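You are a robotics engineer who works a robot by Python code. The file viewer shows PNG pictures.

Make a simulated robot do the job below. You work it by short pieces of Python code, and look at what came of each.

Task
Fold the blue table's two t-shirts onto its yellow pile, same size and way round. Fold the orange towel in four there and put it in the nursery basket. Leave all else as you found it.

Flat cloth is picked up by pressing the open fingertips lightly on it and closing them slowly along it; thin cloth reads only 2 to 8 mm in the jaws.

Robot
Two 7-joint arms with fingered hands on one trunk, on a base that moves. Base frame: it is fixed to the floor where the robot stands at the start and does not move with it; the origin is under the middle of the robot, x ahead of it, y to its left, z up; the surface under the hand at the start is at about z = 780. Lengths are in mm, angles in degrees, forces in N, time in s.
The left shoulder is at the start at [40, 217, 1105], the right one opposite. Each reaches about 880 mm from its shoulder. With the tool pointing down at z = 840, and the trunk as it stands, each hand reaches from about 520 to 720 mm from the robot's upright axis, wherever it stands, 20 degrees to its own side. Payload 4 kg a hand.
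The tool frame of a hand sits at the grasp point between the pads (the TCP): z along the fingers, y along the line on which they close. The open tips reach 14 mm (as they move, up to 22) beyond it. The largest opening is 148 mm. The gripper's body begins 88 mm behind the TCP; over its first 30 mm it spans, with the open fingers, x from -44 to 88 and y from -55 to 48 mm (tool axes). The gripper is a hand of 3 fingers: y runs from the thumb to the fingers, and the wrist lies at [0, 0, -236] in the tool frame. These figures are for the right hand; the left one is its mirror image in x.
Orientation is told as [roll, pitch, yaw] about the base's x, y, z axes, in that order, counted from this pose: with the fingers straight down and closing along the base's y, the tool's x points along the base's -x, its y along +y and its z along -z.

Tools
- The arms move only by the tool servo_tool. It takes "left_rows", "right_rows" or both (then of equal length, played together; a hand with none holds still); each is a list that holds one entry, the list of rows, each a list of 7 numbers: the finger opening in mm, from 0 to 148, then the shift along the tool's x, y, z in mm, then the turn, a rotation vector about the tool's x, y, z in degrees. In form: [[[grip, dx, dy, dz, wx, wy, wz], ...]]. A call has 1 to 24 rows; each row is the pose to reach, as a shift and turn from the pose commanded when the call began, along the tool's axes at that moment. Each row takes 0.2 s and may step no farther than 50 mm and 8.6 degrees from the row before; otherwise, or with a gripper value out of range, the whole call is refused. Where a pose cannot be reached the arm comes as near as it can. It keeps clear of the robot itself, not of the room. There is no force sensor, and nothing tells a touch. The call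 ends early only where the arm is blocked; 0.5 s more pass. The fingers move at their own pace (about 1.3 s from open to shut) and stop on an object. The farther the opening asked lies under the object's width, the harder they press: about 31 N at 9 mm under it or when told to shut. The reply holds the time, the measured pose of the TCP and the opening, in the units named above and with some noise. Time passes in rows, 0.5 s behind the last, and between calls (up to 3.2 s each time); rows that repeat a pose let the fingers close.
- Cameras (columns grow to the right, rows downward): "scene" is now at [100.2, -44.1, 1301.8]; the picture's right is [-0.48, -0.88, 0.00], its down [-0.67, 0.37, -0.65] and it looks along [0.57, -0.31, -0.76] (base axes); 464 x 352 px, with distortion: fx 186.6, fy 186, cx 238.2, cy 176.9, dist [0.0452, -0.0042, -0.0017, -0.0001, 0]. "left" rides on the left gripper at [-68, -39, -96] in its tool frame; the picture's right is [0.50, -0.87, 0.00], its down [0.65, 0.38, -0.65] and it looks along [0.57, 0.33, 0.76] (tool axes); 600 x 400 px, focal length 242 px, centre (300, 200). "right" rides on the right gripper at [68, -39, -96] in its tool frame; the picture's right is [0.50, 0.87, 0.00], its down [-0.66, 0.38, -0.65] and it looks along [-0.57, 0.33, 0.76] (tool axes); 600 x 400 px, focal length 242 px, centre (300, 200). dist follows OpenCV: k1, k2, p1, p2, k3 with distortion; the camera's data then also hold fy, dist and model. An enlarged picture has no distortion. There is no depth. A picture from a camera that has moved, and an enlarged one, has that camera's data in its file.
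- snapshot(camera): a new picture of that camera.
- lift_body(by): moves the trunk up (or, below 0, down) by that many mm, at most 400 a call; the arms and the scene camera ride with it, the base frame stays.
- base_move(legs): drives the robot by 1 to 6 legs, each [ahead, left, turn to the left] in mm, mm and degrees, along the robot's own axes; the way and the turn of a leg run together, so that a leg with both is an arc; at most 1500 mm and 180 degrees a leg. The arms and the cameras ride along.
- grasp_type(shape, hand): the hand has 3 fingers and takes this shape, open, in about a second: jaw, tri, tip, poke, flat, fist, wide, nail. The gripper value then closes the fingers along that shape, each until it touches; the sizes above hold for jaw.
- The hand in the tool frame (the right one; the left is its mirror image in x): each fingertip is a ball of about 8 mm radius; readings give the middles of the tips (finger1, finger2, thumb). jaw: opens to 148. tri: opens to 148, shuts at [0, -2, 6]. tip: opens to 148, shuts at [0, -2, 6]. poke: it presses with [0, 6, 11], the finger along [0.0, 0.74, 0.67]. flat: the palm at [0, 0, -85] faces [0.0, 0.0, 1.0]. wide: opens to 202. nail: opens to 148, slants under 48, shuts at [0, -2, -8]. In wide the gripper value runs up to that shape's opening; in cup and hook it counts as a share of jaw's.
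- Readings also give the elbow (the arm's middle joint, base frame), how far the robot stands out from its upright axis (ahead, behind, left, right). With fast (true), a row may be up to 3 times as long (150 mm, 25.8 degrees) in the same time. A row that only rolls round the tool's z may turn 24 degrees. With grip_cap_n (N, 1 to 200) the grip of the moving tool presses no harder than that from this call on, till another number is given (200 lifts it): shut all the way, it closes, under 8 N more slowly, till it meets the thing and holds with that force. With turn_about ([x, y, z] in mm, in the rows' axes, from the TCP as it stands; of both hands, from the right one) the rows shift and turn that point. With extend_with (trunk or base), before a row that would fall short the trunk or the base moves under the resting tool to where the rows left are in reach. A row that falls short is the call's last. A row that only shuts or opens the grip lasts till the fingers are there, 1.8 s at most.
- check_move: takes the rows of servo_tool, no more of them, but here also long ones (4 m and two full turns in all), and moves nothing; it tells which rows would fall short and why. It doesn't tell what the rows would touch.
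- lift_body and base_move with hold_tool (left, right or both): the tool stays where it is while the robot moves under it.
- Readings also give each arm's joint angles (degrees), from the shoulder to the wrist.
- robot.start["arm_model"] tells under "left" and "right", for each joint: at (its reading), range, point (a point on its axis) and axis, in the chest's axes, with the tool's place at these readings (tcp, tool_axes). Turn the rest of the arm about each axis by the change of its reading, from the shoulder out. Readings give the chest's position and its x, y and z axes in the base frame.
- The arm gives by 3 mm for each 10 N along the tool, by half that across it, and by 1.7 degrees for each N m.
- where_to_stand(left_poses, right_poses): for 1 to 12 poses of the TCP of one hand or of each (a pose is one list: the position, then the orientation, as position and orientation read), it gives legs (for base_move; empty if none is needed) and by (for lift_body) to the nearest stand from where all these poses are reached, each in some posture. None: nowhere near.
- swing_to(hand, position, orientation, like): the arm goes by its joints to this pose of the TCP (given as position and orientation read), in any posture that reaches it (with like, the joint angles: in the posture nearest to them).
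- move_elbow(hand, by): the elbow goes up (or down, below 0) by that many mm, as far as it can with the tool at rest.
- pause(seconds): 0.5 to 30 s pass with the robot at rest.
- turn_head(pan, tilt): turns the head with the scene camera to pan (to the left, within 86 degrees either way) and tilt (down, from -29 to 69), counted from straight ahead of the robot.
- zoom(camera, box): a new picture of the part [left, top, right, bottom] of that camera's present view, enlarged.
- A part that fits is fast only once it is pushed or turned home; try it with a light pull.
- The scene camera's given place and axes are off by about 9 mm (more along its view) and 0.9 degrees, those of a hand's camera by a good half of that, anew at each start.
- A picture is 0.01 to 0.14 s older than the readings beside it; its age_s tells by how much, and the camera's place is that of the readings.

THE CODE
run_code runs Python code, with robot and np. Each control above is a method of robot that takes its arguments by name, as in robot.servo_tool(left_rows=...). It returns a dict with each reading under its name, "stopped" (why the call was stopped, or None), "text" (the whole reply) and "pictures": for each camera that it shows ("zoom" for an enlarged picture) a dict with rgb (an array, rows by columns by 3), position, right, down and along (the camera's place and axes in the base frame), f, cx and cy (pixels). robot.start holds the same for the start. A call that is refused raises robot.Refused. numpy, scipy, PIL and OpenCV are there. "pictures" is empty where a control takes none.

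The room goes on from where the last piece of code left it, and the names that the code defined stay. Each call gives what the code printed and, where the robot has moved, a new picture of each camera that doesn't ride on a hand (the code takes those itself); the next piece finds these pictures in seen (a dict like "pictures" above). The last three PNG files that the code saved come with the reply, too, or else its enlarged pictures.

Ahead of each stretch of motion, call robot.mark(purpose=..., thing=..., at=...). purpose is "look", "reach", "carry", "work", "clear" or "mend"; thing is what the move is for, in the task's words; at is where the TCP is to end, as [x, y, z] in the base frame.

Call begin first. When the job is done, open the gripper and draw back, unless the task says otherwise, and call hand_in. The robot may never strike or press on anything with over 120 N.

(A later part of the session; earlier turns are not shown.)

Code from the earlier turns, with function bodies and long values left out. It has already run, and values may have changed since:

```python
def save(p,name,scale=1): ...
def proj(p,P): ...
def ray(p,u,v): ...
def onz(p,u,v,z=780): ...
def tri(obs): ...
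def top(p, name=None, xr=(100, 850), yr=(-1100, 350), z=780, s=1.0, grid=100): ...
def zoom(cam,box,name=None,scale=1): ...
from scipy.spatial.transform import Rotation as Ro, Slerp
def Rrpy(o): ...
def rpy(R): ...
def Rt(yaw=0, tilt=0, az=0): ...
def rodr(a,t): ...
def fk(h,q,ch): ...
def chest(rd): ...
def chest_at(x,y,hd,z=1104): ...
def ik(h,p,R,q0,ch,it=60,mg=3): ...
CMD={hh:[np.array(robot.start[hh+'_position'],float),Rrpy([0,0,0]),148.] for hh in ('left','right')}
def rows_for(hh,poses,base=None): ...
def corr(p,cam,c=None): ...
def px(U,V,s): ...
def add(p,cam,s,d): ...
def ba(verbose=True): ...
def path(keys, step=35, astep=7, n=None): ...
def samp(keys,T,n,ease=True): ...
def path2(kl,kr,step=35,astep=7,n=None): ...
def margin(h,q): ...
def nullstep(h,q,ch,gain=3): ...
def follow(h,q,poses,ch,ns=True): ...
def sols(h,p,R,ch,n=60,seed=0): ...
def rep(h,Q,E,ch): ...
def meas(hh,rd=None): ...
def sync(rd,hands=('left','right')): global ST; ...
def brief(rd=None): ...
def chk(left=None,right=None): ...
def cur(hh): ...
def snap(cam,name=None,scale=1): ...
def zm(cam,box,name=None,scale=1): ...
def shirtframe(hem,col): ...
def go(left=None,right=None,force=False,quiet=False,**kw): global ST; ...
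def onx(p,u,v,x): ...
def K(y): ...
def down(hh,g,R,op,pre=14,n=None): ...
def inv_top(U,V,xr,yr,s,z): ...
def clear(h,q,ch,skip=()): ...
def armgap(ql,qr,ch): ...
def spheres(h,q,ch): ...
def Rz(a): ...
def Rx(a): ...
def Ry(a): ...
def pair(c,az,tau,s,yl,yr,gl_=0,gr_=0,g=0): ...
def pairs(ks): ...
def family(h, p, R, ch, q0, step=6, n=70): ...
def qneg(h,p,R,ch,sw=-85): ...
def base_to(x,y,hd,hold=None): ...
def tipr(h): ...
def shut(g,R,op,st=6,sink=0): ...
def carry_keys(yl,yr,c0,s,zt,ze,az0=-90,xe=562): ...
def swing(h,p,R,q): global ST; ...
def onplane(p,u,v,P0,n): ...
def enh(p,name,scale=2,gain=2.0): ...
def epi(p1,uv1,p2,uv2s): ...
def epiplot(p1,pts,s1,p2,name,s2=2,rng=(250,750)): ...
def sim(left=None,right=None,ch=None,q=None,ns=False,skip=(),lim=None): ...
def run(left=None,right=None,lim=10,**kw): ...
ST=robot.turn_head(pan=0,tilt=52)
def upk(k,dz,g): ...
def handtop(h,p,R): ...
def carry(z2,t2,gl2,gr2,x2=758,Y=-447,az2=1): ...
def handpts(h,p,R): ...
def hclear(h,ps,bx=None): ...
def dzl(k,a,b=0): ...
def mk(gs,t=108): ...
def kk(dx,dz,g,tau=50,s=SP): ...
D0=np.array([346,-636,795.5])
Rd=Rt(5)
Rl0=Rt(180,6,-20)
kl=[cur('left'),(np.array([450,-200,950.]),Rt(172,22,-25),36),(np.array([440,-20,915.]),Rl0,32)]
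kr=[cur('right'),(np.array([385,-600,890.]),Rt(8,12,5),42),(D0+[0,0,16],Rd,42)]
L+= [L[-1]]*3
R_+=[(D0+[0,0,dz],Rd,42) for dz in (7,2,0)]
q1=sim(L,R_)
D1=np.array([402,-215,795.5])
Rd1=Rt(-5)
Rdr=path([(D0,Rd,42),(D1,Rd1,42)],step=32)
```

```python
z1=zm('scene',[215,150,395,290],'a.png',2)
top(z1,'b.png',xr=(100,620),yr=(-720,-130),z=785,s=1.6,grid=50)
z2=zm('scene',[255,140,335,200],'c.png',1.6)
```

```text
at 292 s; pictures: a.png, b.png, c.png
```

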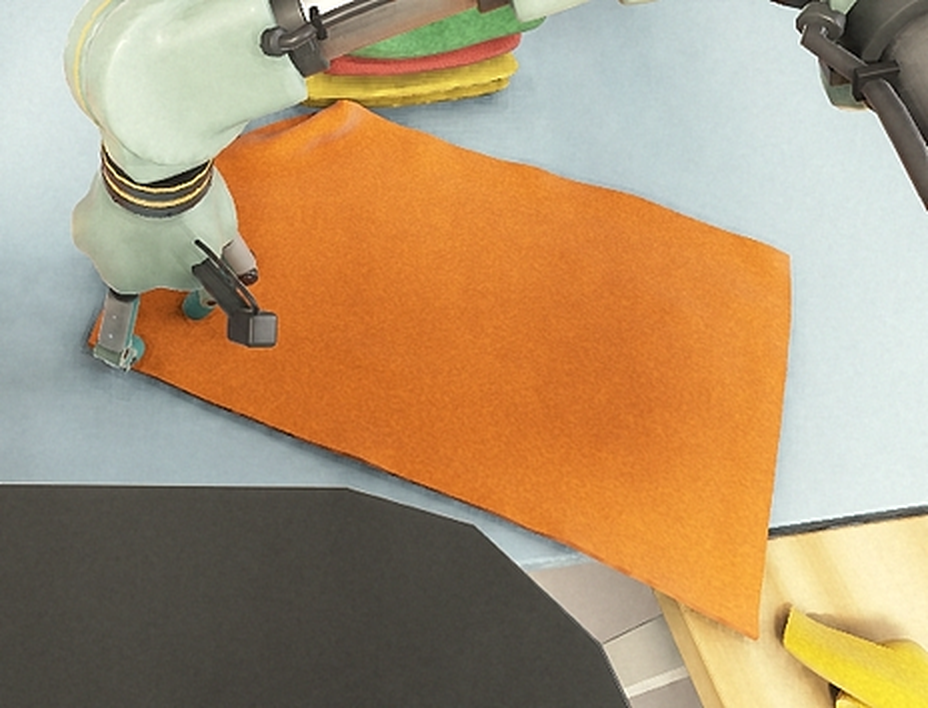

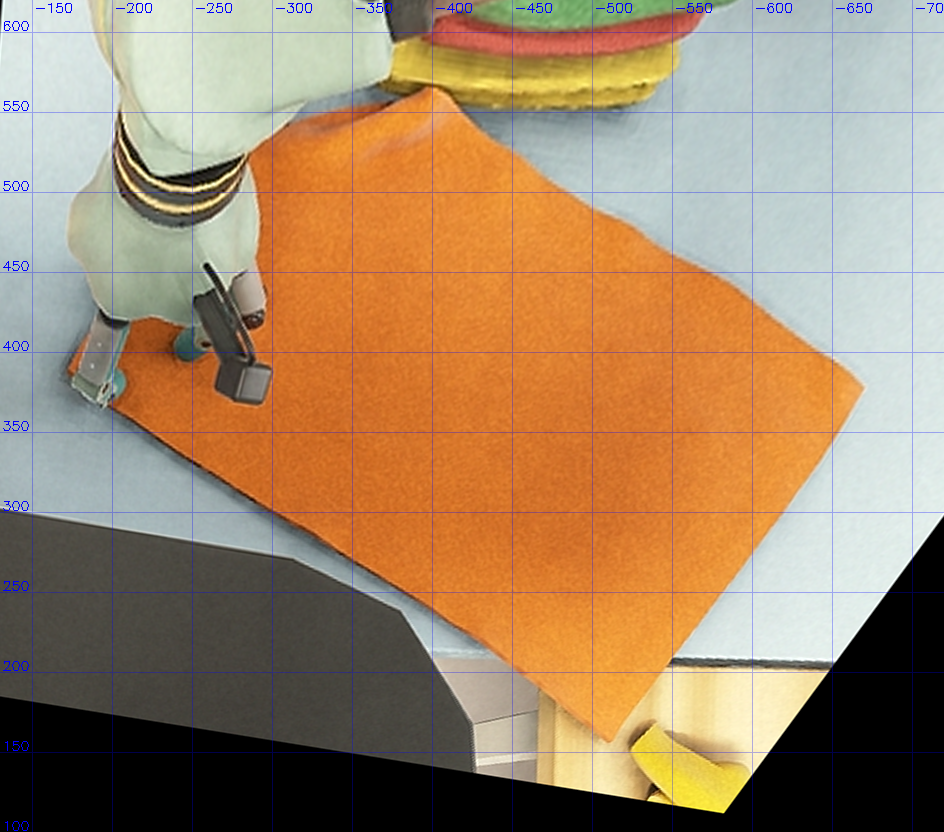

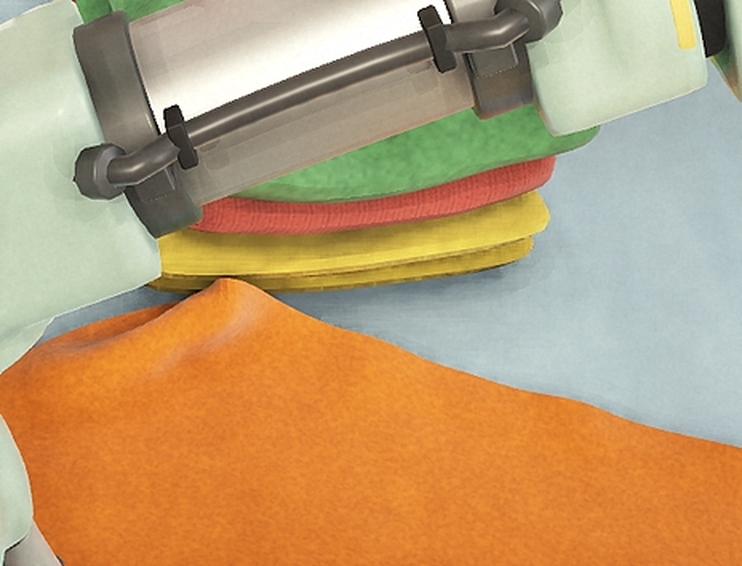

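```python
D2=np.array([433,-12,795.5]); Rd2=Rt(8)
kl=[cur('left'),(np.array([445,85,925.]),Rt(165,8,-60),32),(np.array([450,165,920.]),Rt(155,10,-80),32)]
kr=[cur('right'),(np.array([412,-115,795.5]),Rt(0),42),(D2,Rd2,42)]
L,R_=path2(kl,kr,step=24); print(len(L)); print(sim(L,R_)); print(chk(L,R_))
robot.mark(purpose='carry',thing='orange towel',at=D2.tolist())
run(L,R_)
pr=snap('right','r.png'); pl=snap('left','l.png'); p=snap('scene','s.png',2)
```

```text
10
  left err 0 minmargin [103.  67.  82.  17.  38.  34. 131.] elbow z 1073..1081 y 271..393 maxdq 8 clear (198, 'table', 4) row 0 / 10
  right err 0 minmargin [ 81.   5.  30.  40.  50.  82. 151.] elbow z 1128..1159 y -447..-263 maxdq 6 clear (78, 'table', 4) row 0 / 10
  gap (92, 5, 0) row 9
{'left': array([  42.,   68.,  -35.,  118.,  126., -120.,  -23.]), 'right': array([  84.,  -18., -111.,   70.,  114.,  -82.,    5.])}
every row is in reach
  left err 0 minmargin [103.  67.  82.  17.  38.  34. 131.] elbow z 1073..1081 y 271..393 maxdq 8 clear (198, 'table', 4) row 0 / 10
  right err 0 minmargin [ 81.   5.  30.  40.  50.  82. 151.] elbow z 1128..1159 y -447..-263 maxdq 6 clear (78, 'table', 4) row 0 / 10
  gap (92, 5, 0) row 9
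left [450.1 164.2 918.5] d [ 0.1 -0.8 -1.5] ang 0.3 grip 31.3 q [42, 69, -34, 119, 126, -119, -23] elb [245.0, 391.0, 1083.0] tips [[-21.0, 12.1, 6.0], [21.2, 11.5, 6.2], [0.0, -24.5, 5.6]]
right [434.  -11.7 797.5] d [1.  0.3 2. ] ang 0.3 grip 40.5 q [84, -18, -111, 71, 115, -83, 6] elb [356.0, -264.0, 1130.0] tips [[25.8, 14.9, 6.7], [-24.9, 14.7, 5.9], [0.2, -29.1, 5.9]]
t 295.7 base [-2.3, -128.4, -9.6] chest z 1176.6 stopped None
tips 42.1 50.7
at 296 s; pictures: scene, r.png, l.png, s.png
```

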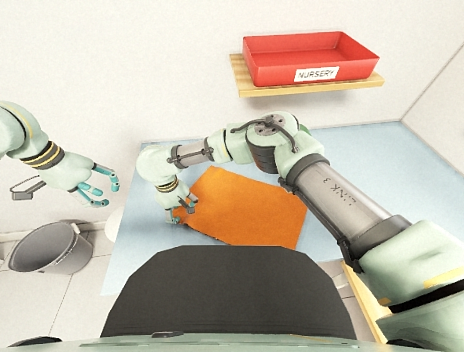

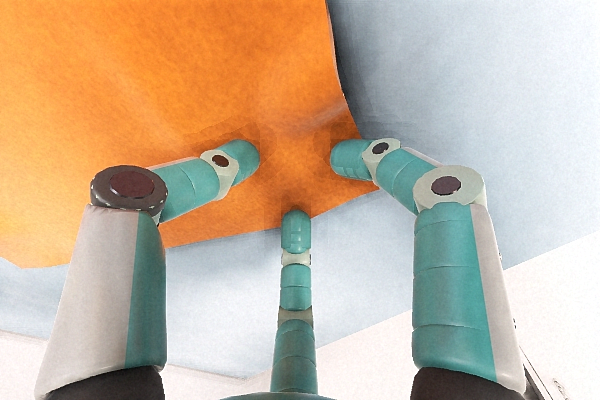

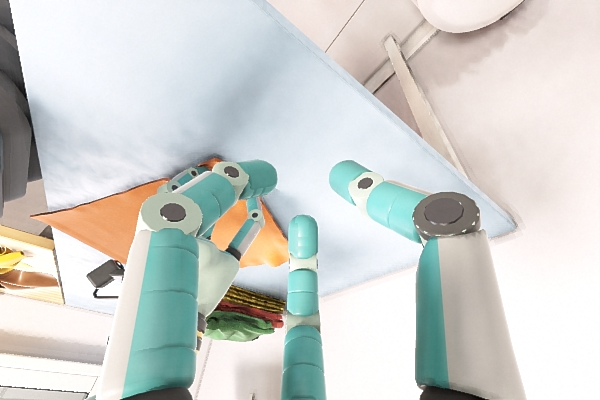

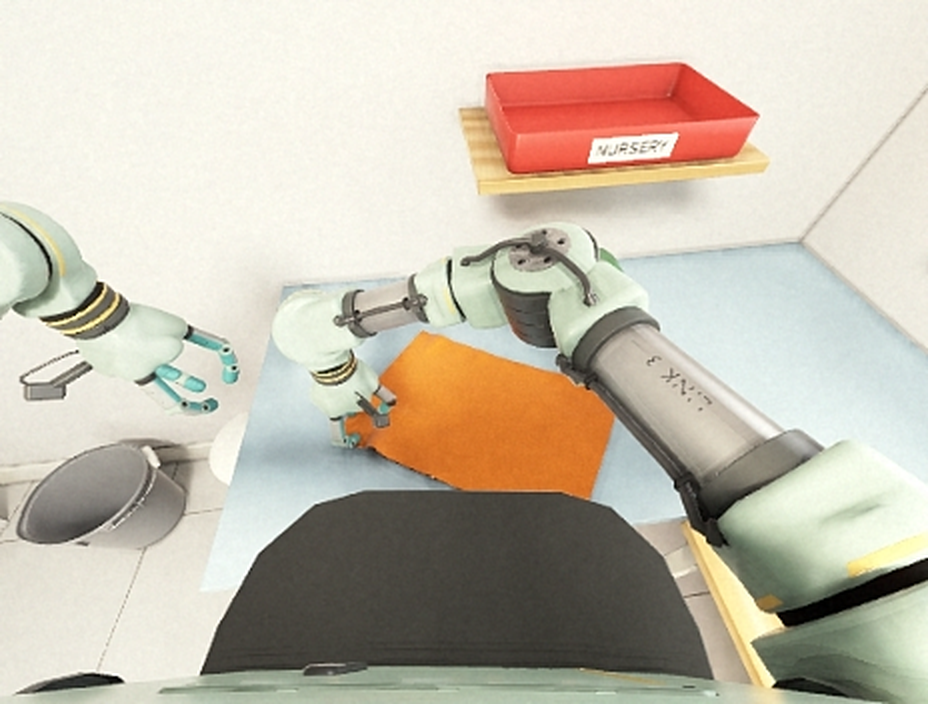

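```python
z1=zm('scene',[155,145,325,265],'a.png',2)
top(z1,'b.png',xr=(150,700),yr=(-520,100),z=785,s=1.5,grid=50)
z2=zm('scene',[190,150,245,195],'c.png',1.6)
print('C',onz(pl,30,216,783).round())
```

```text
C [ 200. -302.  783.]
at 296 s; pictures: a.png, b.png, c.png
```

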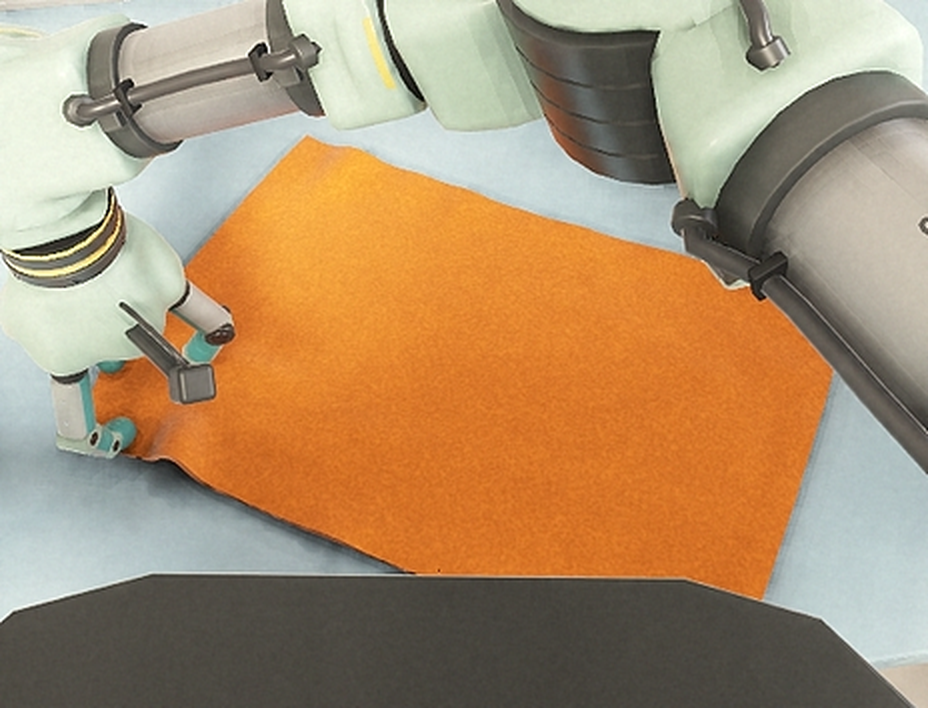

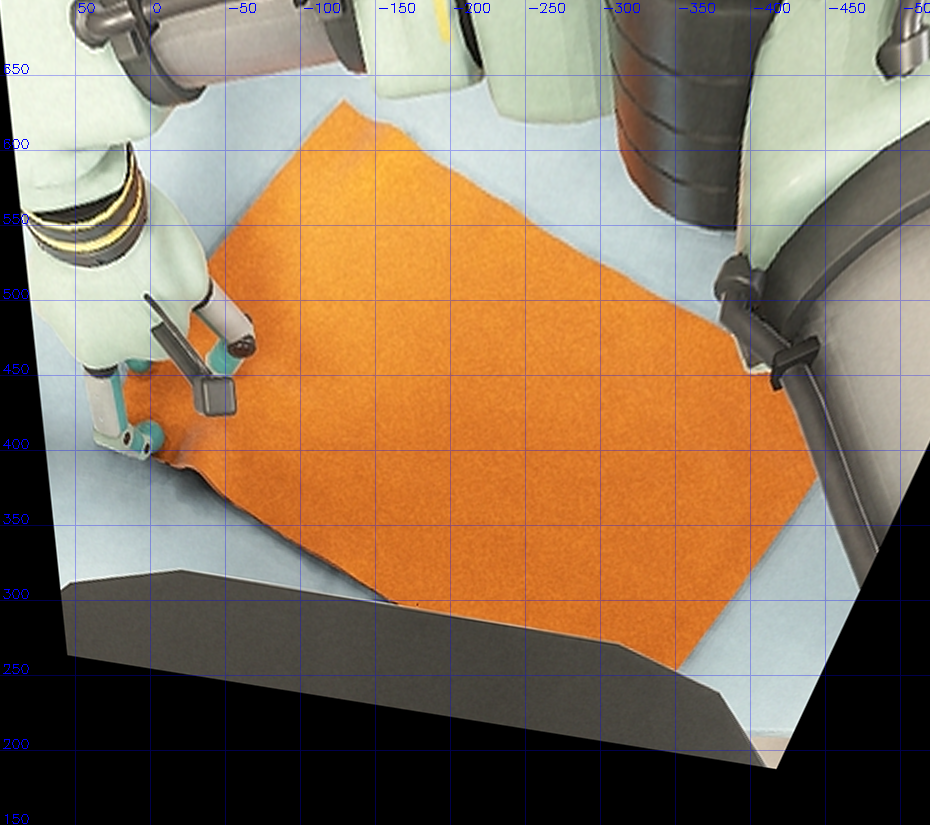

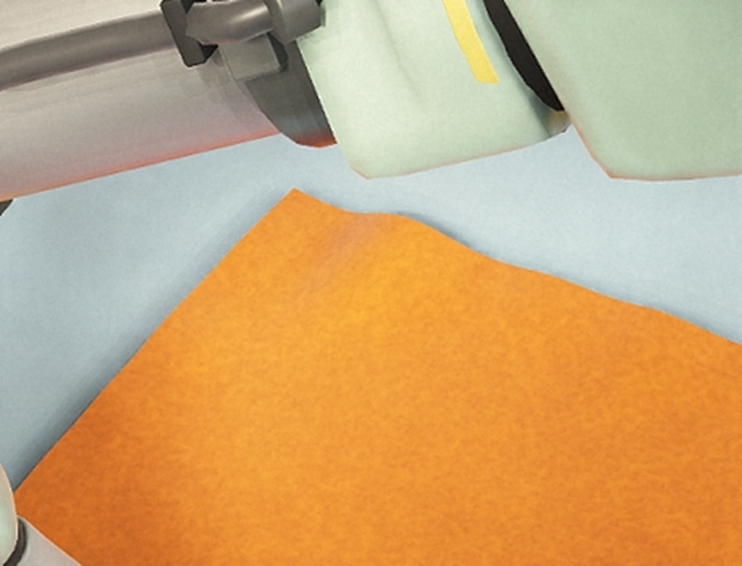

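```python
TA=onz(z2,294/1.6,189/1.6,785); print('A',TA.round(1))
print('B edges',[onz(pr,u,v,785).round() for u,v in ((378,189),(320,213),(200,240),(356,125),(335,60),(326,0))])
def u_(a): return np.array([np.cos(np.radians(a)),np.sin(np.radians(a)),0])
TB=np.array([413,31,785.])
gA=TA+26*u_(-170); gA[2]=796; gB=TB+26*u_(-80); gB[2]=796
ch=chest(ST)
for t in (0,3,5,7,9):
    q,e=ik('right',gA,Rt(100,t,12),[70,10,-85,50,110,-100,-60],ch,it=200); print(t,q.round(),round(e,1))
RA=Rt(100,6,12); RB=Rt(190)
kl=[cur('left'),(np.array([440,130,905.]),Rt(168,7,-80),36),(np.array([424,50,865.]),Rt(184,2,-80),40),(gB+[0,0,42],RB,40)]
kr=[cur('right'),(D2+[8,-8,30],Rt(12),40),(np.array([535,-85,850.]),Rt(62,3,12),40),(gA+[0,0,42],RA,40)]
L,R_=path2(kl,kr,astep=9.5); print(len(L)); print(sim(L,R_))
print(max(np.degrees(Ro.from_matrix(a[1].T@b[1]).magnitude()) for a,b in zip([cur('right')]+R_[:-1],R_)))
L,R_=path2(kl,kr,astep=7.6); print(len(L),max(np.degrees(Ro.from_matrix(a[1].T@b[1]).magnitude()) for a,b in zip([cur('right')]+R_[:-1],R_))); print(chk(L,R_))
```

```text
A [ 632.5 -129.4  785. ]
B edges [array([412.,  30., 785.]), array([446.,  16., 785.]), array([515., -32., 785.]), array([393.,  -7., 785.]), array([379., -33., 785.]), array([368., -48., 785.])]
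0 [  75.  -16.  -90.   27.  107.  -92. -128.] 11.2
3 [  74.  -19.  -81.   20.   98.  -92. -132.] 0.2
5 [  73.  -15.  -81.   31.   96.  -93. -126.] 0.1
7 [  72.  -12.  -82.   38.   94.  -92. -122.] 0.2
9 [  72.  -10.  -83.   43.   92.  -90. -119.] 0.1
12
  left err 0 minmargin [110.  66.  81.  18.  39.  36. 124.] elbow z 1025..1076 y 272..387 maxdq 15 clear (120, 'table', 4) row 11 / 12
  right err 0 minmargin [83.  6. 37. 39. 47. 69. 53.] elbow z 1110..1148 y -314..-267 maxdq 14 clear (21, 'shelf', 2) row 11 / 12
  gap (43, 5, 4) row 3
{'left': array([  56.,   43.,  -66.,  123.,  114., -128.,   48.]), 'right': array([  79.,  -11.,  -90.,   41.,  106.,  -93., -119.])}
9.147588874033211
15 7.201293368919763
every row is in reach
at 296 s; pictures: scene
```

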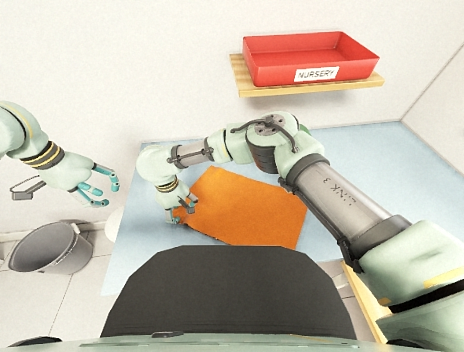

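```python
RA=Rt(100,5.5,12)
kl[-1]=(gB+[0,0,32],RB,40); kr[-1]=(gA+[0,0,32],RA,40)
L,R_=path2(kl,kr,astep=8.2)
robot.mark(purpose='reach',thing='orange towel',at=gA.tolist())
run(L,R_)
pr=snap('right','r.png'); pl=snap('left','l.png'); z1=zm('scene',[145,130,335,265],'a.png',2)
```

```text
left err 0 minmargin [110.  66.  81.  18.  39.  36. 125.] elbow z 1017..1076 y 272..388 maxdq 13 clear (110, 'table', 4) row 13 / 14
  right err 0 minmargin [83.  6. 37. 36. 47. 69. 51.] elbow z 1105..1148 y -314..-266 maxdq 13 clear (24, 'shelf', 2) row 13 / 14
  gap (43, 5, 4) row 3
left [418.1   4.3 827. ] d [ 0.6 -1.1 -1. ] ang 0.2 grip 38.0 q [53, 44, -65, 124, 112, -128, 47] elb [345.0, 270.0, 1019.0] tips [[-24.6, 14.0, 6.0], [23.9, 14.3, 5.6], [-0.1, -28.2, 5.9]]
right [ 607.5 -135.1  827. ] d [ 0.6 -1.2 -1. ] ang 0.2 grip 40.5 q [78, -11, -89, 41, 105, -94, -119] elb [358.0, -305.0, 1104.0] tips [[24.0, 14.3, 6.1], [-23.7, 14.1, 5.6], [0.1, -28.0, 6.0]]
t 299.8 base [-2.3, -128.4, -9.6] chest z 1176.8 stopped None
tips 48.7 48.2
at 300 s; pictures: scene, r.png, l.png, a.png
```

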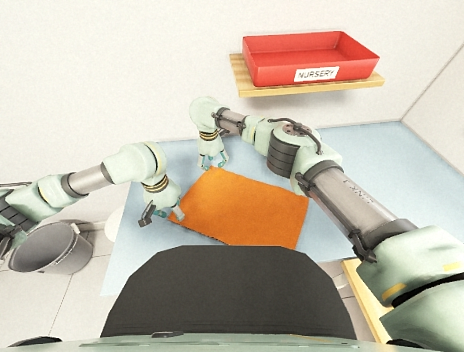

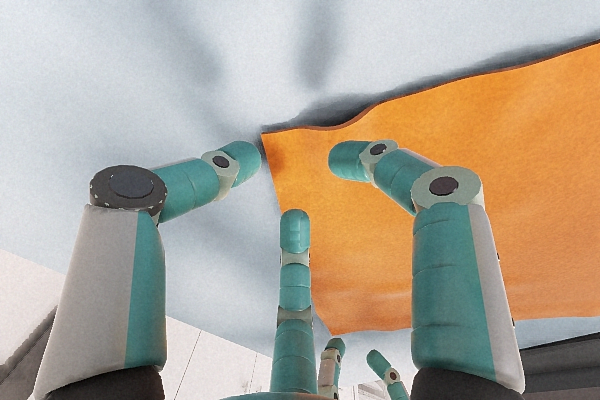

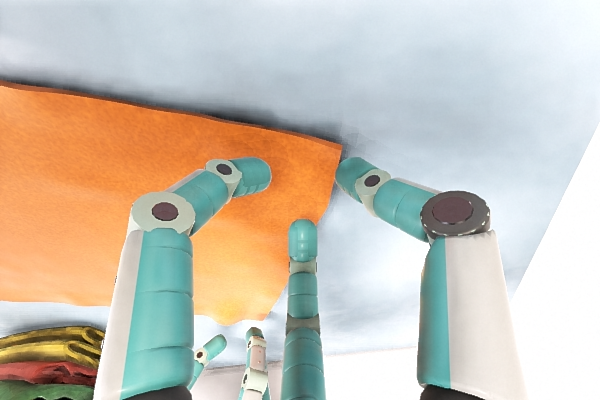

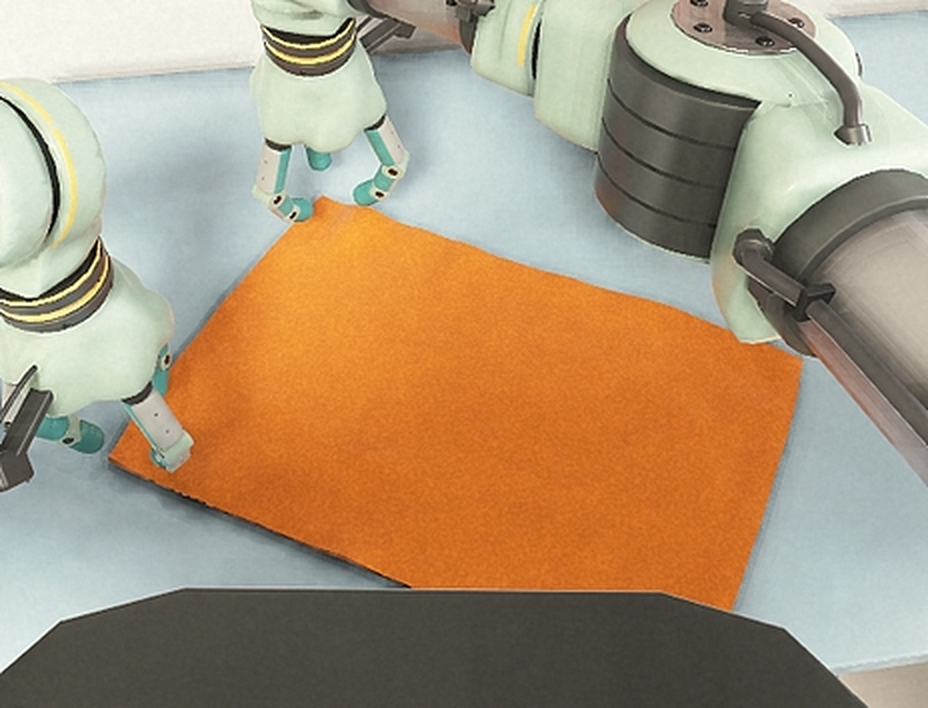

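```python
print('A',onz(pr,261,134,785).round(1),tri([(pr,261,134),(z1,321/2,195/2)]))
print('B',onz(pl,342,150,785).round(1),tri([(pl,342,150),(z1,109/2,458/2)]))
print('D',onz(z1,803/2,358/2,785).round())
print('edge A',[onz(pr,u,v,785).round() for u,v in ((278,200),(450,85),(590,45))])
print('edge B',[onz(pl,u,v,785).round() for u,v in ((325,210),(200,118),(20,90))])
```

```text
A [ 633.6 -128.7  785. ] (array([ 633.5, -128.3,  784.1]), array([0.1, 0.1]))
B [420.6  31.5 785. ] (array([419.7,  31.3, 783.3]), array([1.6, 1.6]))
D [ 419. -466.  785.]
edge A [array([595., -94., 785.]), array([ 575., -216.,  785.]), array([ 544., -265.,  785.])]
edge B [array([466.,   8., 785.]), array([373., -40., 785.]), array([ 329., -120.,  785.])]
at 300 s; pictures: none, as the robot has not moved
```

```python
gA=np.array([607.5,-132,796.5]); gB=np.array([424.5,6.5,795.5])
L=down('left',gB,RB,40,n=2)+shut(gB,RB,40,st=5,sink=2)
R_=down('right',gA,RA,40,n=2)+shut(gA,RA,40,st=5,sink=3)
run(L,R_)
pr=snap('right','r.png'); pl=snap('left','l.png'); z1=zm('scene',[145,130,335,265],'a.png',2)
```

```text
left err 0 minmargin [114.  65.  83.  23.  53.  36. 127.] elbow z 990..1009 y 267..270 maxdq 2 clear (76, 'table', 4) row 8 / 14
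  right err 0 minmargin [93.  9. 58. 30. 60. 72. 46.] elbow z 1085..1098 y -294..-280 maxdq 2 clear (28, 'shelf', 2) row 0 / 14
  gap (100, 0, 1) row 1
left [424.9   5.1 793.8] d [ 0.4 -1.4  0.3] ang 0.2 grip 17.8 q [48, 42, -63, 120, 106, -125, 41] elb [332.0, 266.0, 995.0] tips [[-5.9, 3.5, 1.0], [5.3, 2.8, 1.5], [0.0, -11.4, 2.0]]
right [ 608.9 -133.3  793.7] d [ 1.4 -1.3  0.2] ang 0.1 grip 11.3 q [74, -14, -89, 33, 101, -89, -124] elb [351.0, -286.0, 1085.0] tips [[5.4, 3.3, 0.4], [-4.6, 2.4, 1.2], [-0.5, -6.1, 3.4]]
t 304.3 base [-2.3, -128.4, -9.6] chest z 1176.9 stopped None
tips 14.2 10.4
at 304 s; pictures: scene, r.png, l.png, a.png
```

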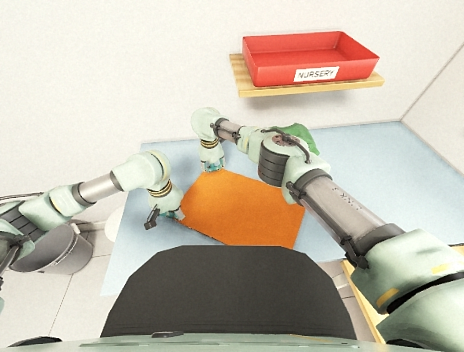

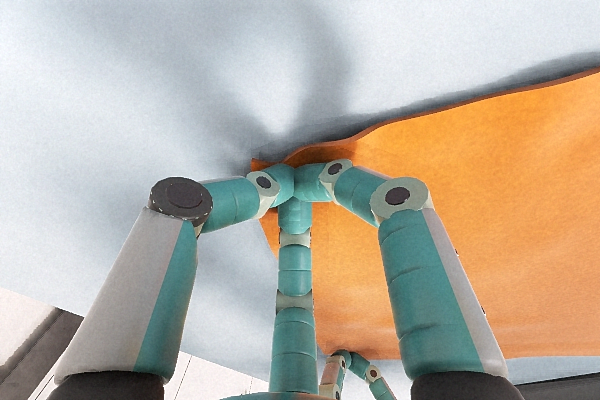

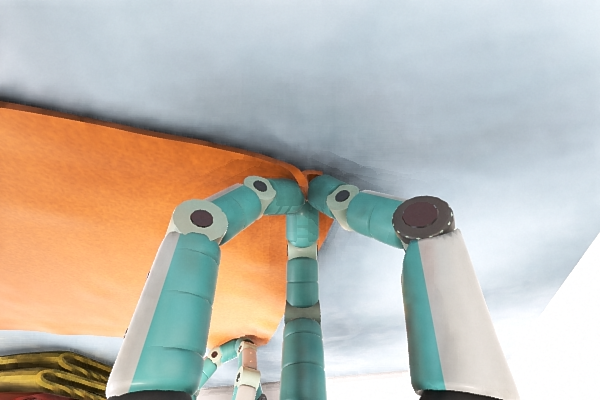

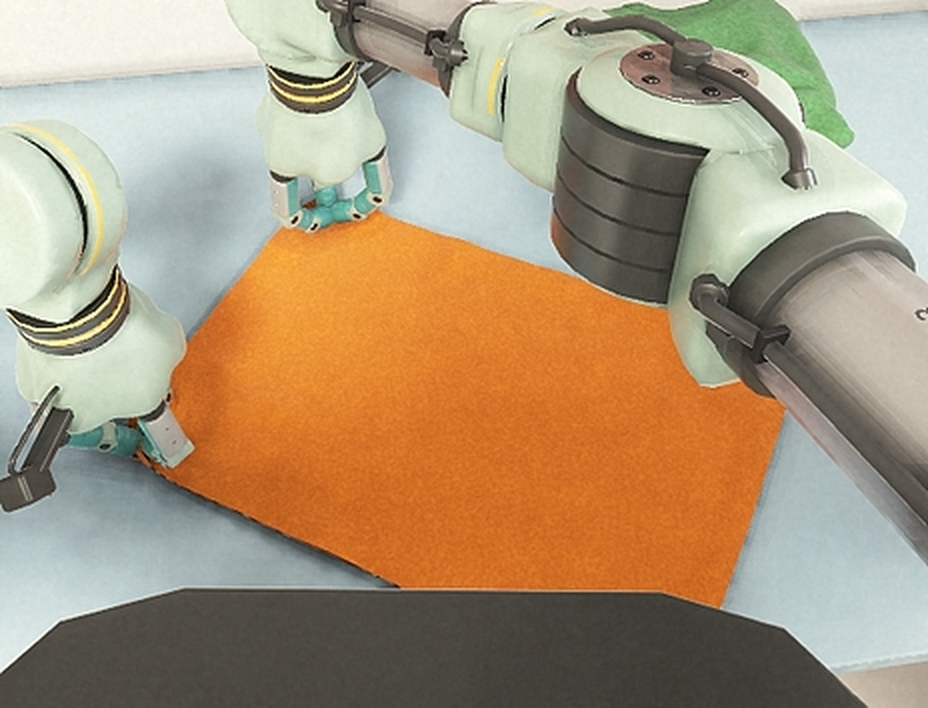

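```python
a=zm('left',[240,130,380,260],'l.png',1.6); b=zm('right',[220,120,380,260],'r.png',1.6)
print(onz(pr,252,160,785).round(1),[onz(pr,u,v,785).round() for u,v in ((262,222),(275,258),(380,128),(500,97))])
print(ST['left_fingertips'],ST['right_fingertips'])
```

```text
[ 633.4 -128.5  785. ] [array([605., -96., 785.]), array([579., -73., 785.]), array([ 599., -181.,  785.]), array([ 575., -220.,  785.])]
[[-5.9, 3.5, 1.0], [5.3, 2.8, 1.5], [0.0, -11.4, 2.0]] [[5.4, 3.3, 0.4], [-4.6, 2.4, 1.2], [-0.5, -6.1, 3.4]]
at 304 s; pictures: l.png, r.png
```

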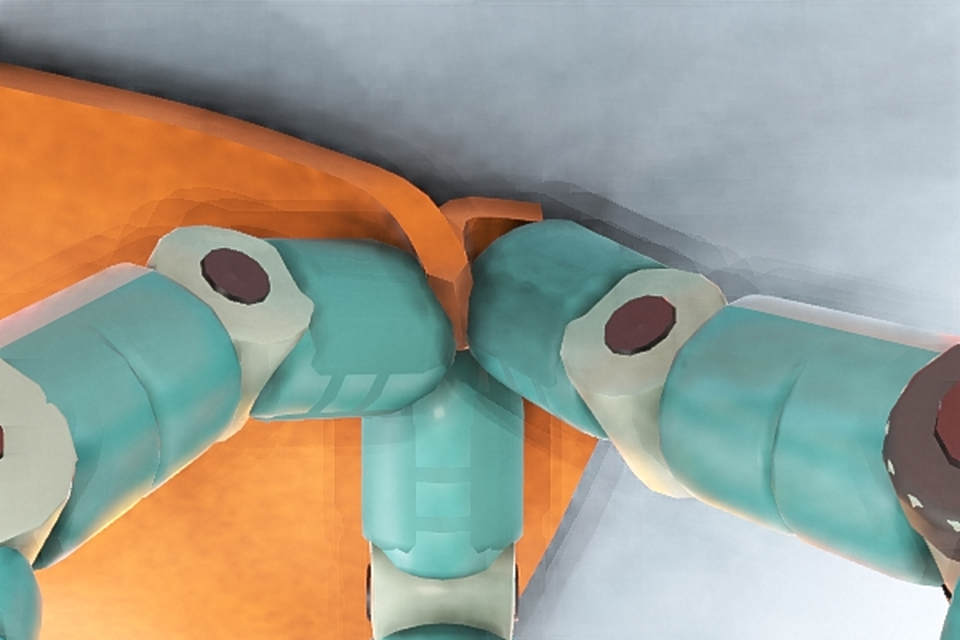

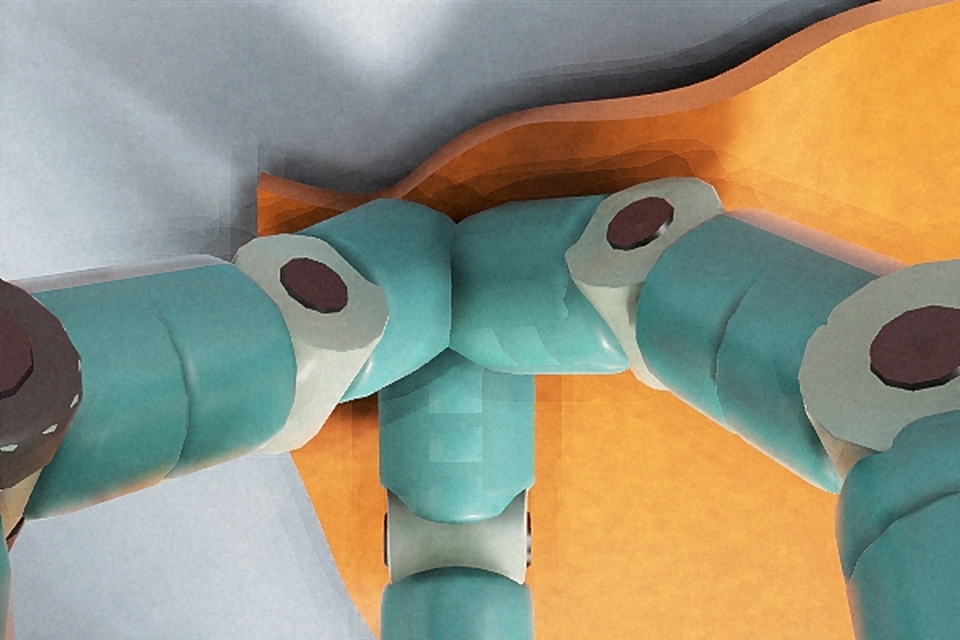

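```python
robot.mark(purpose='mend',thing='orange towel',at=[604,-133,793])
gA=np.array([604,-133,794.5]); RA=Rt(100)
c2=chest_at(-2.3,-128.4,-9.6,1100)
print(ik('right',gA,RA,ST['right_joint angles'],c2,it=200), ik('left',gB,RB,ST['left_joint angles'],c2,it=200))
keep={h:[CMD[h][0].copy(),CMD[h][1].copy(),CMD[h][2]] for h in CMD}
rd=robot.lift_body(by=-78,hold_tool='both'); sync(rd); brief(); print(CMD)
```

```text
(array([  82.45173376,  -19.94700159,  -89.19839126,   20.35647801,
        116.26390492, -101.95869328, -127.40648438]), np.float64(0.3082845646625987)) (array([  60.76471562,   44.28692382,  -65.9037019 ,  123.18996849,
        121.2066145 , -129.99587394,   49.30021972]), np.float64(0.15788658880886902))
left [425.4   5.5 794.1] d [0. 0. 0.] ang 0.0 grip 17.4 q [59, 44, -66, 124, 119, -130, 49] elb [357.0, 271.0, 979.0] tips [[-6.0, 4.0, 2.1], [6.3, 3.1, 1.0], [0.0, -11.1, 3.1]]
right [ 608.9 -133.2  794.2] d [0. 0. 0.] ang 0.0 grip 11.1 q [82, -11, -90, 42, 109, -96, -117] elb [362.0, -308.0, 1060.0] tips [[5.4, 3.3, 0.4], [-4.6, 2.4, 1.2], [-0.5, -6.1, 3.4]]
t 306.2 base [-2.3, -128.4, -9.6] chest z 1111.1 stopped the arm was blocked; the commanded pose is now the measured one
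{'left': [array([425.4,   5.5, 794.1]), array([[ 0.98450168,  0.17536946,  0.00141221],
       [ 0.17536646, -0.98450115,  0.00202435],
       [ 0.00174533, -0.00174533, -0.99999695]]), 0.0], 'right': [array([ 608.9, -133.2,  794.2]), array([[ 0.17020846, -0.98109054,  0.09214357],
       [-0.9854019 , -0.1691304 ,  0.01944258],
       [-0.00349065, -0.09410774, -0.9955559 ]]), 0.0]}
at 306 s; pictures: scene
```

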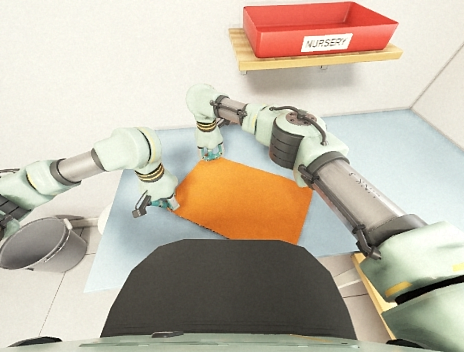

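```python
print(rd['text'][:300]); print(rd['text'][-400:])
ch=chest(ST)
for t in (0,1,2):
    for g in ([604,-133,794.5],[601,-133.5,794.5]):
        print(t,g,ik('right',np.array(g),Rt(100,t,12),ST['right_joint angles'],ch,it=200)[0].round(), chk(None,[(np.array(g),Rt(100,t,12),50)]))
pr=snap('right','r.png'); pl=snap('left','l.png')
```

```text
t: 306.2
left_position: [425.4, 5.5, 794.1]
left_orientation: [-0.1, 0.1, -169.9]
left_grip_width: 17.4
left_shape: jaw
left_fingertips: [[-6.0, 4.0, 2.1], [6.3, 3.1, 1.0], [0.0, -11.1, 3.1]]
left_joint angles: [59.2, 44.2, -65.9, 123.9, 119.0, -129.5, 49.4]
left_elbow: [357.0, 271.0, 979.0]
right_p
-116.6]
right_elbow: [362.0, -308.0, 1060.0]
trunk travel left (down, up): [-281.0, 225.0]
robot x, y, heading: [-2.3, -128.4, -9.6]
stands out: [680.0, 280.0, 530.0, 280.0]
chest position: [3.2, -124.9, 1111.1]
chest axes: [[0.9859, -0.167, -0.0043], [0.167, 0.986, -0.0014], [0.0045, 0.0007, 1.0]]
head pan, tilt: [0.1, 52.0]
stopped: the arm was blocked; the commanded pose is now the measured one
0 [604, -133, 794.5] [  81.  -18.  -88.   24.  114. -101. -126.] every row is in reach
0 [601, -133.5, 794.5] [  81.  -17.  -89.   28.  114. -102. -123.] every row is in reach
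1 [604, -133, 794.5] [  81.  -16.  -89.   29.  113. -100. -123.] every row is in reach
1 [601, -133.5, 794.5] [  81.  -15.  -89.   32.  114. -101. -121.] every row is in reach
2 [604, -133, 794.5] [  81.  -14.  -89.   33.  113.  -99. -121.] every row is in reach
2 [601, -133.5, 794.5] [  81.  -13.  -89.   36.  113. -100. -120.] every row is in reach
at 306 s; pictures: scene, r.png, l.png
```

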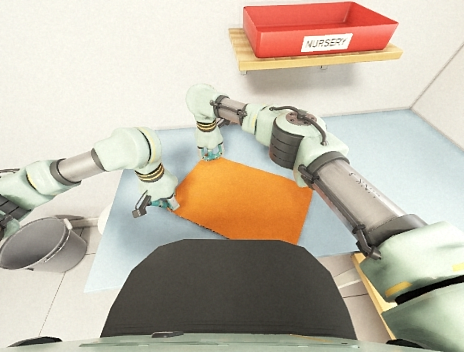

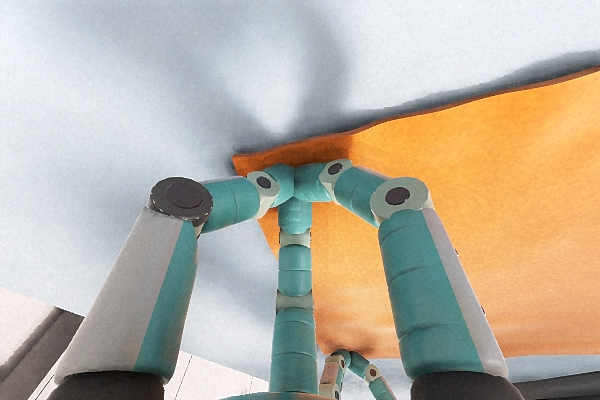

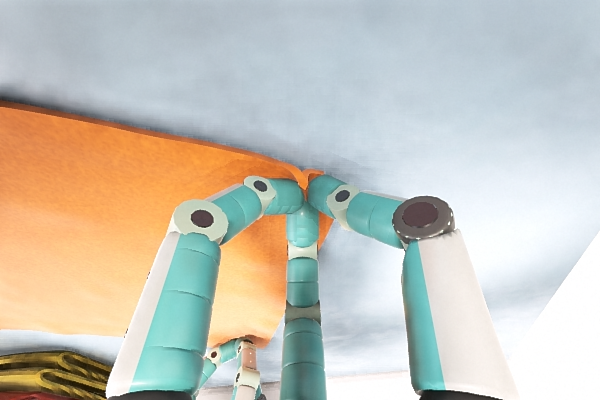

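```python
TA=onz(pr,232,157,785); print(TA.round(1),[onz(pr,u,v,785).round() for u,v in ((262,225),(275,258),(380,122),(500,97))])
gA=TA+33*u_(-170); gA[2]=794; RA=Rt(100,0.5,12); print(gA)
p0=cur('right')[0]
R_=[(p0+[0,0,8],Rt(100,4.5,12),4),((p0+gA)/2+[0,0,15],Rt(100,2.5,12),24),(gA+[0,0,16],RA,44),(gA+[0,0,14],RA,50),(gA+[0,0,7],RA,50),(gA+[0,0,2],RA,50),(gA,RA,50)]
R_+=shut(gA,RA,50,st=5,sink=3)
run(None,R_)
pr=snap('right','r.png'); b=zm('right',[220,120,380,260],'b.png',1.6)
```

```text
[ 641.9 -122.5  785. ] [array([603., -93., 785.]), array([578., -72., 785.]), array([ 601., -183.,  785.]), array([ 574., -220.,  785.])]
[ 609.3650807  -128.19609488  794.        ]
  right err 3 minmargin [87.  4. 57. 21. 47. 63. 45.] elbow z 1062..1073 y -296..-253 maxdq 8 clear (35, 'shelf', 2) row 1 / 18
  gap (103, 0, 2) row 7
left [425.    5.4 794.2] d [-0.4 -0.1  0.1] ang 0.0 grip 17.4 q [59, 44, -66, 124, 119, -130, 50] elb [358.0, 271.0, 979.0] tips [[-6.0, 4.0, 2.1], [6.3, 3.1, 1.0], [0.0, -11.1, 3.1]]
right [ 611.1 -127.6  792.9] d [1.7 0.6 1.9] ang 0.3 grip 21.6 q [81, -22, -87, 16, 112, -100, -130] elb [348.0, -238.0, 1065.0] tips [[9.1, 4.2, 1.8], [-8.7, 5.1, 2.1], [0.4, -11.6, 1.1]]
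t 312.2 base [-2.3, -128.4, -9.6] chest z 1111.1 stopped None
tips 14.8 18.3
at 312 s; pictures: scene, r.png, b.png
```

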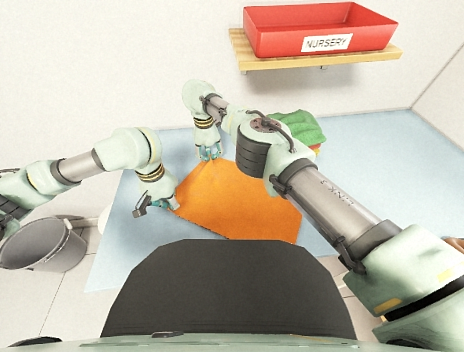

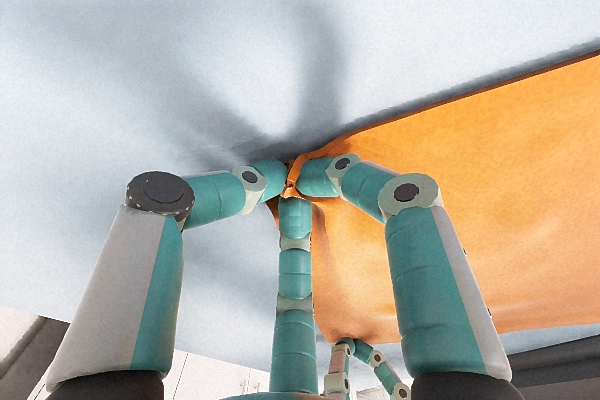

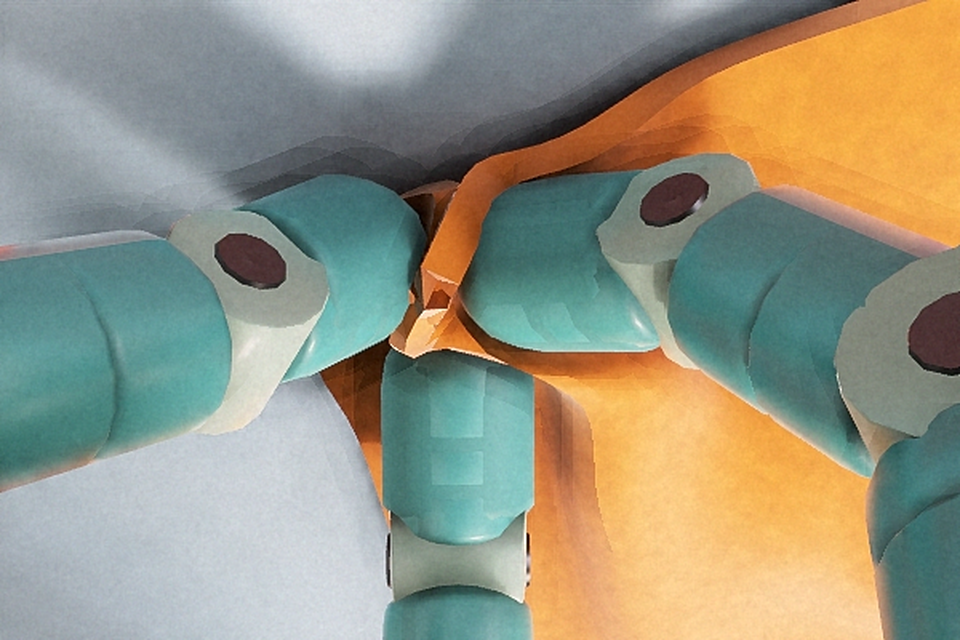

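```python
SPt=228; ylt,yrt=135.6,45.6
def kt(c,az,tau,g=0,s=None,gl_=0,gr_=0): return pair(c,az,tau,s or SPt,ylt,yrt,gl_,gr_,g=g)
ks=[(cur('left'),cur('right')),kt((515,-62,850),52,3),kt((518,-60,960),41,12),kt((545,-48,1080),23,28),kt((592,-36,1176),5,42),kt((622,-33,1200),0,46)]
L1,R1=path2(*pairs(ks)); print(len(L1)); q1=sim(L1,R1); print(q1); print(chk(L1,R1)); print(sim(L1,R1,ns=True))
ks2=[ks[-1],kt((590,-33,1160),0,42),kt((510,-33,1075),0,28),kt((432,-33,985),0,12),kt((470,-33,945),0,6),kt((535,-33,890),0,2),kt((580,-33,815),0,0)]
L2,R2=path2(*pairs(ks2)); print(len(L2)); q2=sim(L2,R2,q=q1); print(q2); print(chk(*pairs(ks[1:]+ks2[1:])))
```

```text
16
  left err 0 minmargin [ 64.  63.  70.  17.  10.   4. 116.] elbow z 990..1195 y 252..282 maxdq 11 clear (93, 'table', 4) row 0 / 16
  right err 0 minmargin [50.  5. 60. 22. 42. 58. 47.] elbow z 1069..1295 y -425..-258 maxdq 12 clear (-28, 'shelf', 7) row 7 / 16
  gap (101, 0, 2) row 0
{'left': array([  93.,   40.,  -41.,  103.,  126., -160.,  -17.]), 'right': array([120.,   3., -87.,  74., 106., -97., -41.])}
every row is in reach
  left err 0 minmargin [ 55.  67.  62.  17.  20.  24. 119.] elbow z 995..1227 y 269..295 maxdq 11 clear (93, 'table', 4) row 0 / 16
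  right err 0 minmargin [52.  5. 63. 22. 43. 57. 48.] elbow z 1068..1286 y -424..-257 maxdq 12 clear (-28, 'shelf', 7) row 7 / 16
  gap (101, 0, 2) row 0
{'left': array([ 106.,   47.,  -62.,  103.,  114., -131.,  -32.]), 'right': array([ 117.,    3.,  -82.,   74.,  104., -102.,  -40.])}
17
  left err 0 minmargin [ 76.  60.  86.  11.  15.   5. 140.] elbow z 960..1147 y 241..336 maxdq 8 clear (97, 'table', 4) row 16 / 17
  right err 0 minmargin [ 50.  15.  49.  37.  35.  63. 113.] elbow z 1085..1295 y -420..-325 maxdq 9 clear (19, 'shelf', 2) row 15 / 17
  gap (124, 0, 0) row 0
{'left': array([  56.,   37.,  -42.,   88.,  119., -147.,  -32.]), 'right': array([ 86.,  -8., -97.,  48., 122., -99., -59.])}
every row is in reach
at 312 s; pictures: scene
```

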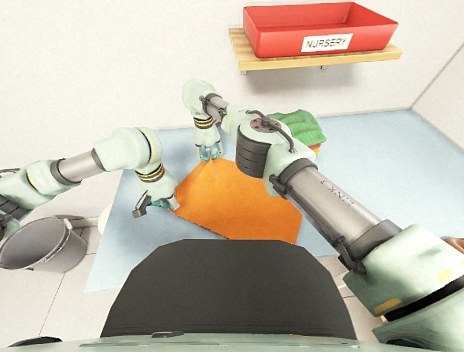

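```python
YT=-18
ks=[(cur('left'),cur('right')),kt((508,-54,850),51,3),kt((488,-36,960),38,13),kt((505,-20,1080),20,30),kt((572,YT,1176),4,44),kt((616,YT,1200),0,48)]
L1,R1=path2(*pairs(ks)); print(len(L1)); q1=sim(L1,R1); print(q1); print(chk(L1,R1)); print(sim(L1,R1,ns=True))
ks2=[ks[-1],kt((585,YT,1160),0,44),kt((505,YT,1075),0,28),kt((432,YT,985),0,12),kt((470,YT,945),0,6),kt((535,YT,890),0,2),kt((578,YT,815),0,0)]
L2,R2=path2(*pairs(ks2)); print(len(L2)); q2=sim(L2,R2,q=q1); print(q2); print(chk(*pairs(ks[1:]+ks2[1:])))
```

```text
16
  left err 0 minmargin [ 62.  65.  71.   9.   8.   4. 118.] elbow z 991..1195 y 264..312 maxdq 10 clear (93, 'table', 4) row 0 / 16
  right err 0 minmargin [50.  6. 60. 25. 43. 59. 49.] elbow z 1069..1297 y -425..-262 maxdq 13 clear (-4, 'shelf', 7) row 6 / 16
  gap (104, 0, 2) row 0
{'left': array([  91.,   42.,  -38.,  106.,  125., -160.,  -17.]), 'right': array([120.,   2., -87.,  77., 104., -98., -38.])}
every row is in reach
  left err 0 minmargin [ 54.  67.  63.   9.  17.  23. 121.] elbow z 996..1222 y 275..322 maxdq 11 clear (93, 'table', 4) row 0 / 16
  right err 0 minmargin [52.  6. 62. 25. 43. 56. 50.] elbow z 1067..1289 y -425..-262 maxdq 13 clear (-4, 'shelf', 7) row 6 / 16
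  gap (103, 0, 2) row 0
{'left': array([ 105.,   50.,  -61.,  106.,  113., -130.,  -33.]), 'right': array([ 118.,    2.,  -84.,   77.,  103., -100.,  -37.])}
17
  left err 0 minmargin [ 77.  61.  88.  11.  15.   5. 139.] elbow z 958..1140 y 250..348 maxdq 8 clear (97, 'table', 4) row 16 / 17
  right err 0 minmargin [ 50.  13.  50.  39.  35.  62. 114.] elbow z 1083..1295 y -406..-312 maxdq 9 clear (29, 'shelf', 2) row 15 / 17
  gap (124, 0, 0) row 0
{'left': array([  55.,   38.,  -40.,   88.,  120., -148.,  -33.]), 'right': array([  86.,  -10.,  -96.,   46.,  122., -100.,  -58.])}
every row is in reach
at 312 s; pictures: scene
```

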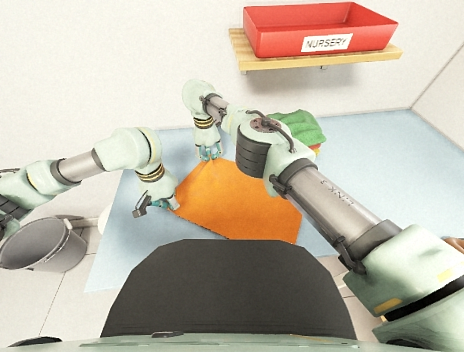

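```python
ks=[(cur('left'),cur('right')),kt((506,-52,842),48,2),kt((478,-28,940),26,11),kt((492,YT,1065),9,28),kt((565,YT,1172),1,44),kt((616,YT,1200),0,48)]
L1,R1=path2(*pairs(ks)); print(len(L1)); q1=sim(L1,R1,lim=18); print(q1)
robot.mark(purpose='work',thing='orange towel',at=[580,YT,805])
run(L1,R1,lim=18)
pr=snap('right','r.png'); pl=snap('left','l.png'); p=snap('scene','s.png',2)
```

```text
16
  left err 0 minmargin [ 71.  65.  79.   9.  12.   4. 123.] elbow z 989..1162 y 263..329 maxdq 8 clear (93, 'table', 4) row 0 / 16
  right err 0 minmargin [49.  6. 57. 27. 44. 58. 52.] elbow z 1068..1304 y -418..-267 maxdq 15 clear (22, 'shelf', 2) row 1 / 16
  gap (107, 0, 2) row 0
{'left': array([  91.,   42.,  -38.,  106.,  125., -160.,  -17.]), 'right': array([120.,   2., -87.,  77., 104., -98., -37.])}
  left err 0 minmargin [ 71.  65.  79.   9.  12.   4. 123.] elbow z 989..1162 y 263..329 maxdq 8 clear (93, 'table', 4) row 0 / 16
  right err 0 minmargin [49.  6. 57. 27. 44. 58. 52.] elbow z 1068..1304 y -418..-267 maxdq 15 clear (22, 'shelf', 2) row 1 / 16
  gap (107, 0, 2) row 0
left [ 614.5   96.3 1199.7] d [-1.5  0.3 -0.3] ang 0.2 grip 16.8 q [102, 49, -56, 106, 116, -136, -30] elb [363.0, 296.0, 1180.0] tips [[-4.0, 4.8, 0.5], [6.9, 1.7, 2.3], [0.0, -11.1, 3.1]]
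right [ 613.6 -132.4 1200.2] d [-2.4 -0.4  0.2] ang 0.2 grip 21.0 q [121, 2, -87, 78, 104, -98, -36] elb [313.0, -379.0, 1300.0] tips [[9.9, 2.4, 1.5], [-6.5, 5.6, 1.3], [0.6, -12.8, 3.2]]
t 316.0 base [-2.4, -128.4, -9.6] chest z 1110.1 stopped None
tips 14.2 18.1
at 318 s; pictures: scene, r.png, l.png, s.png
```

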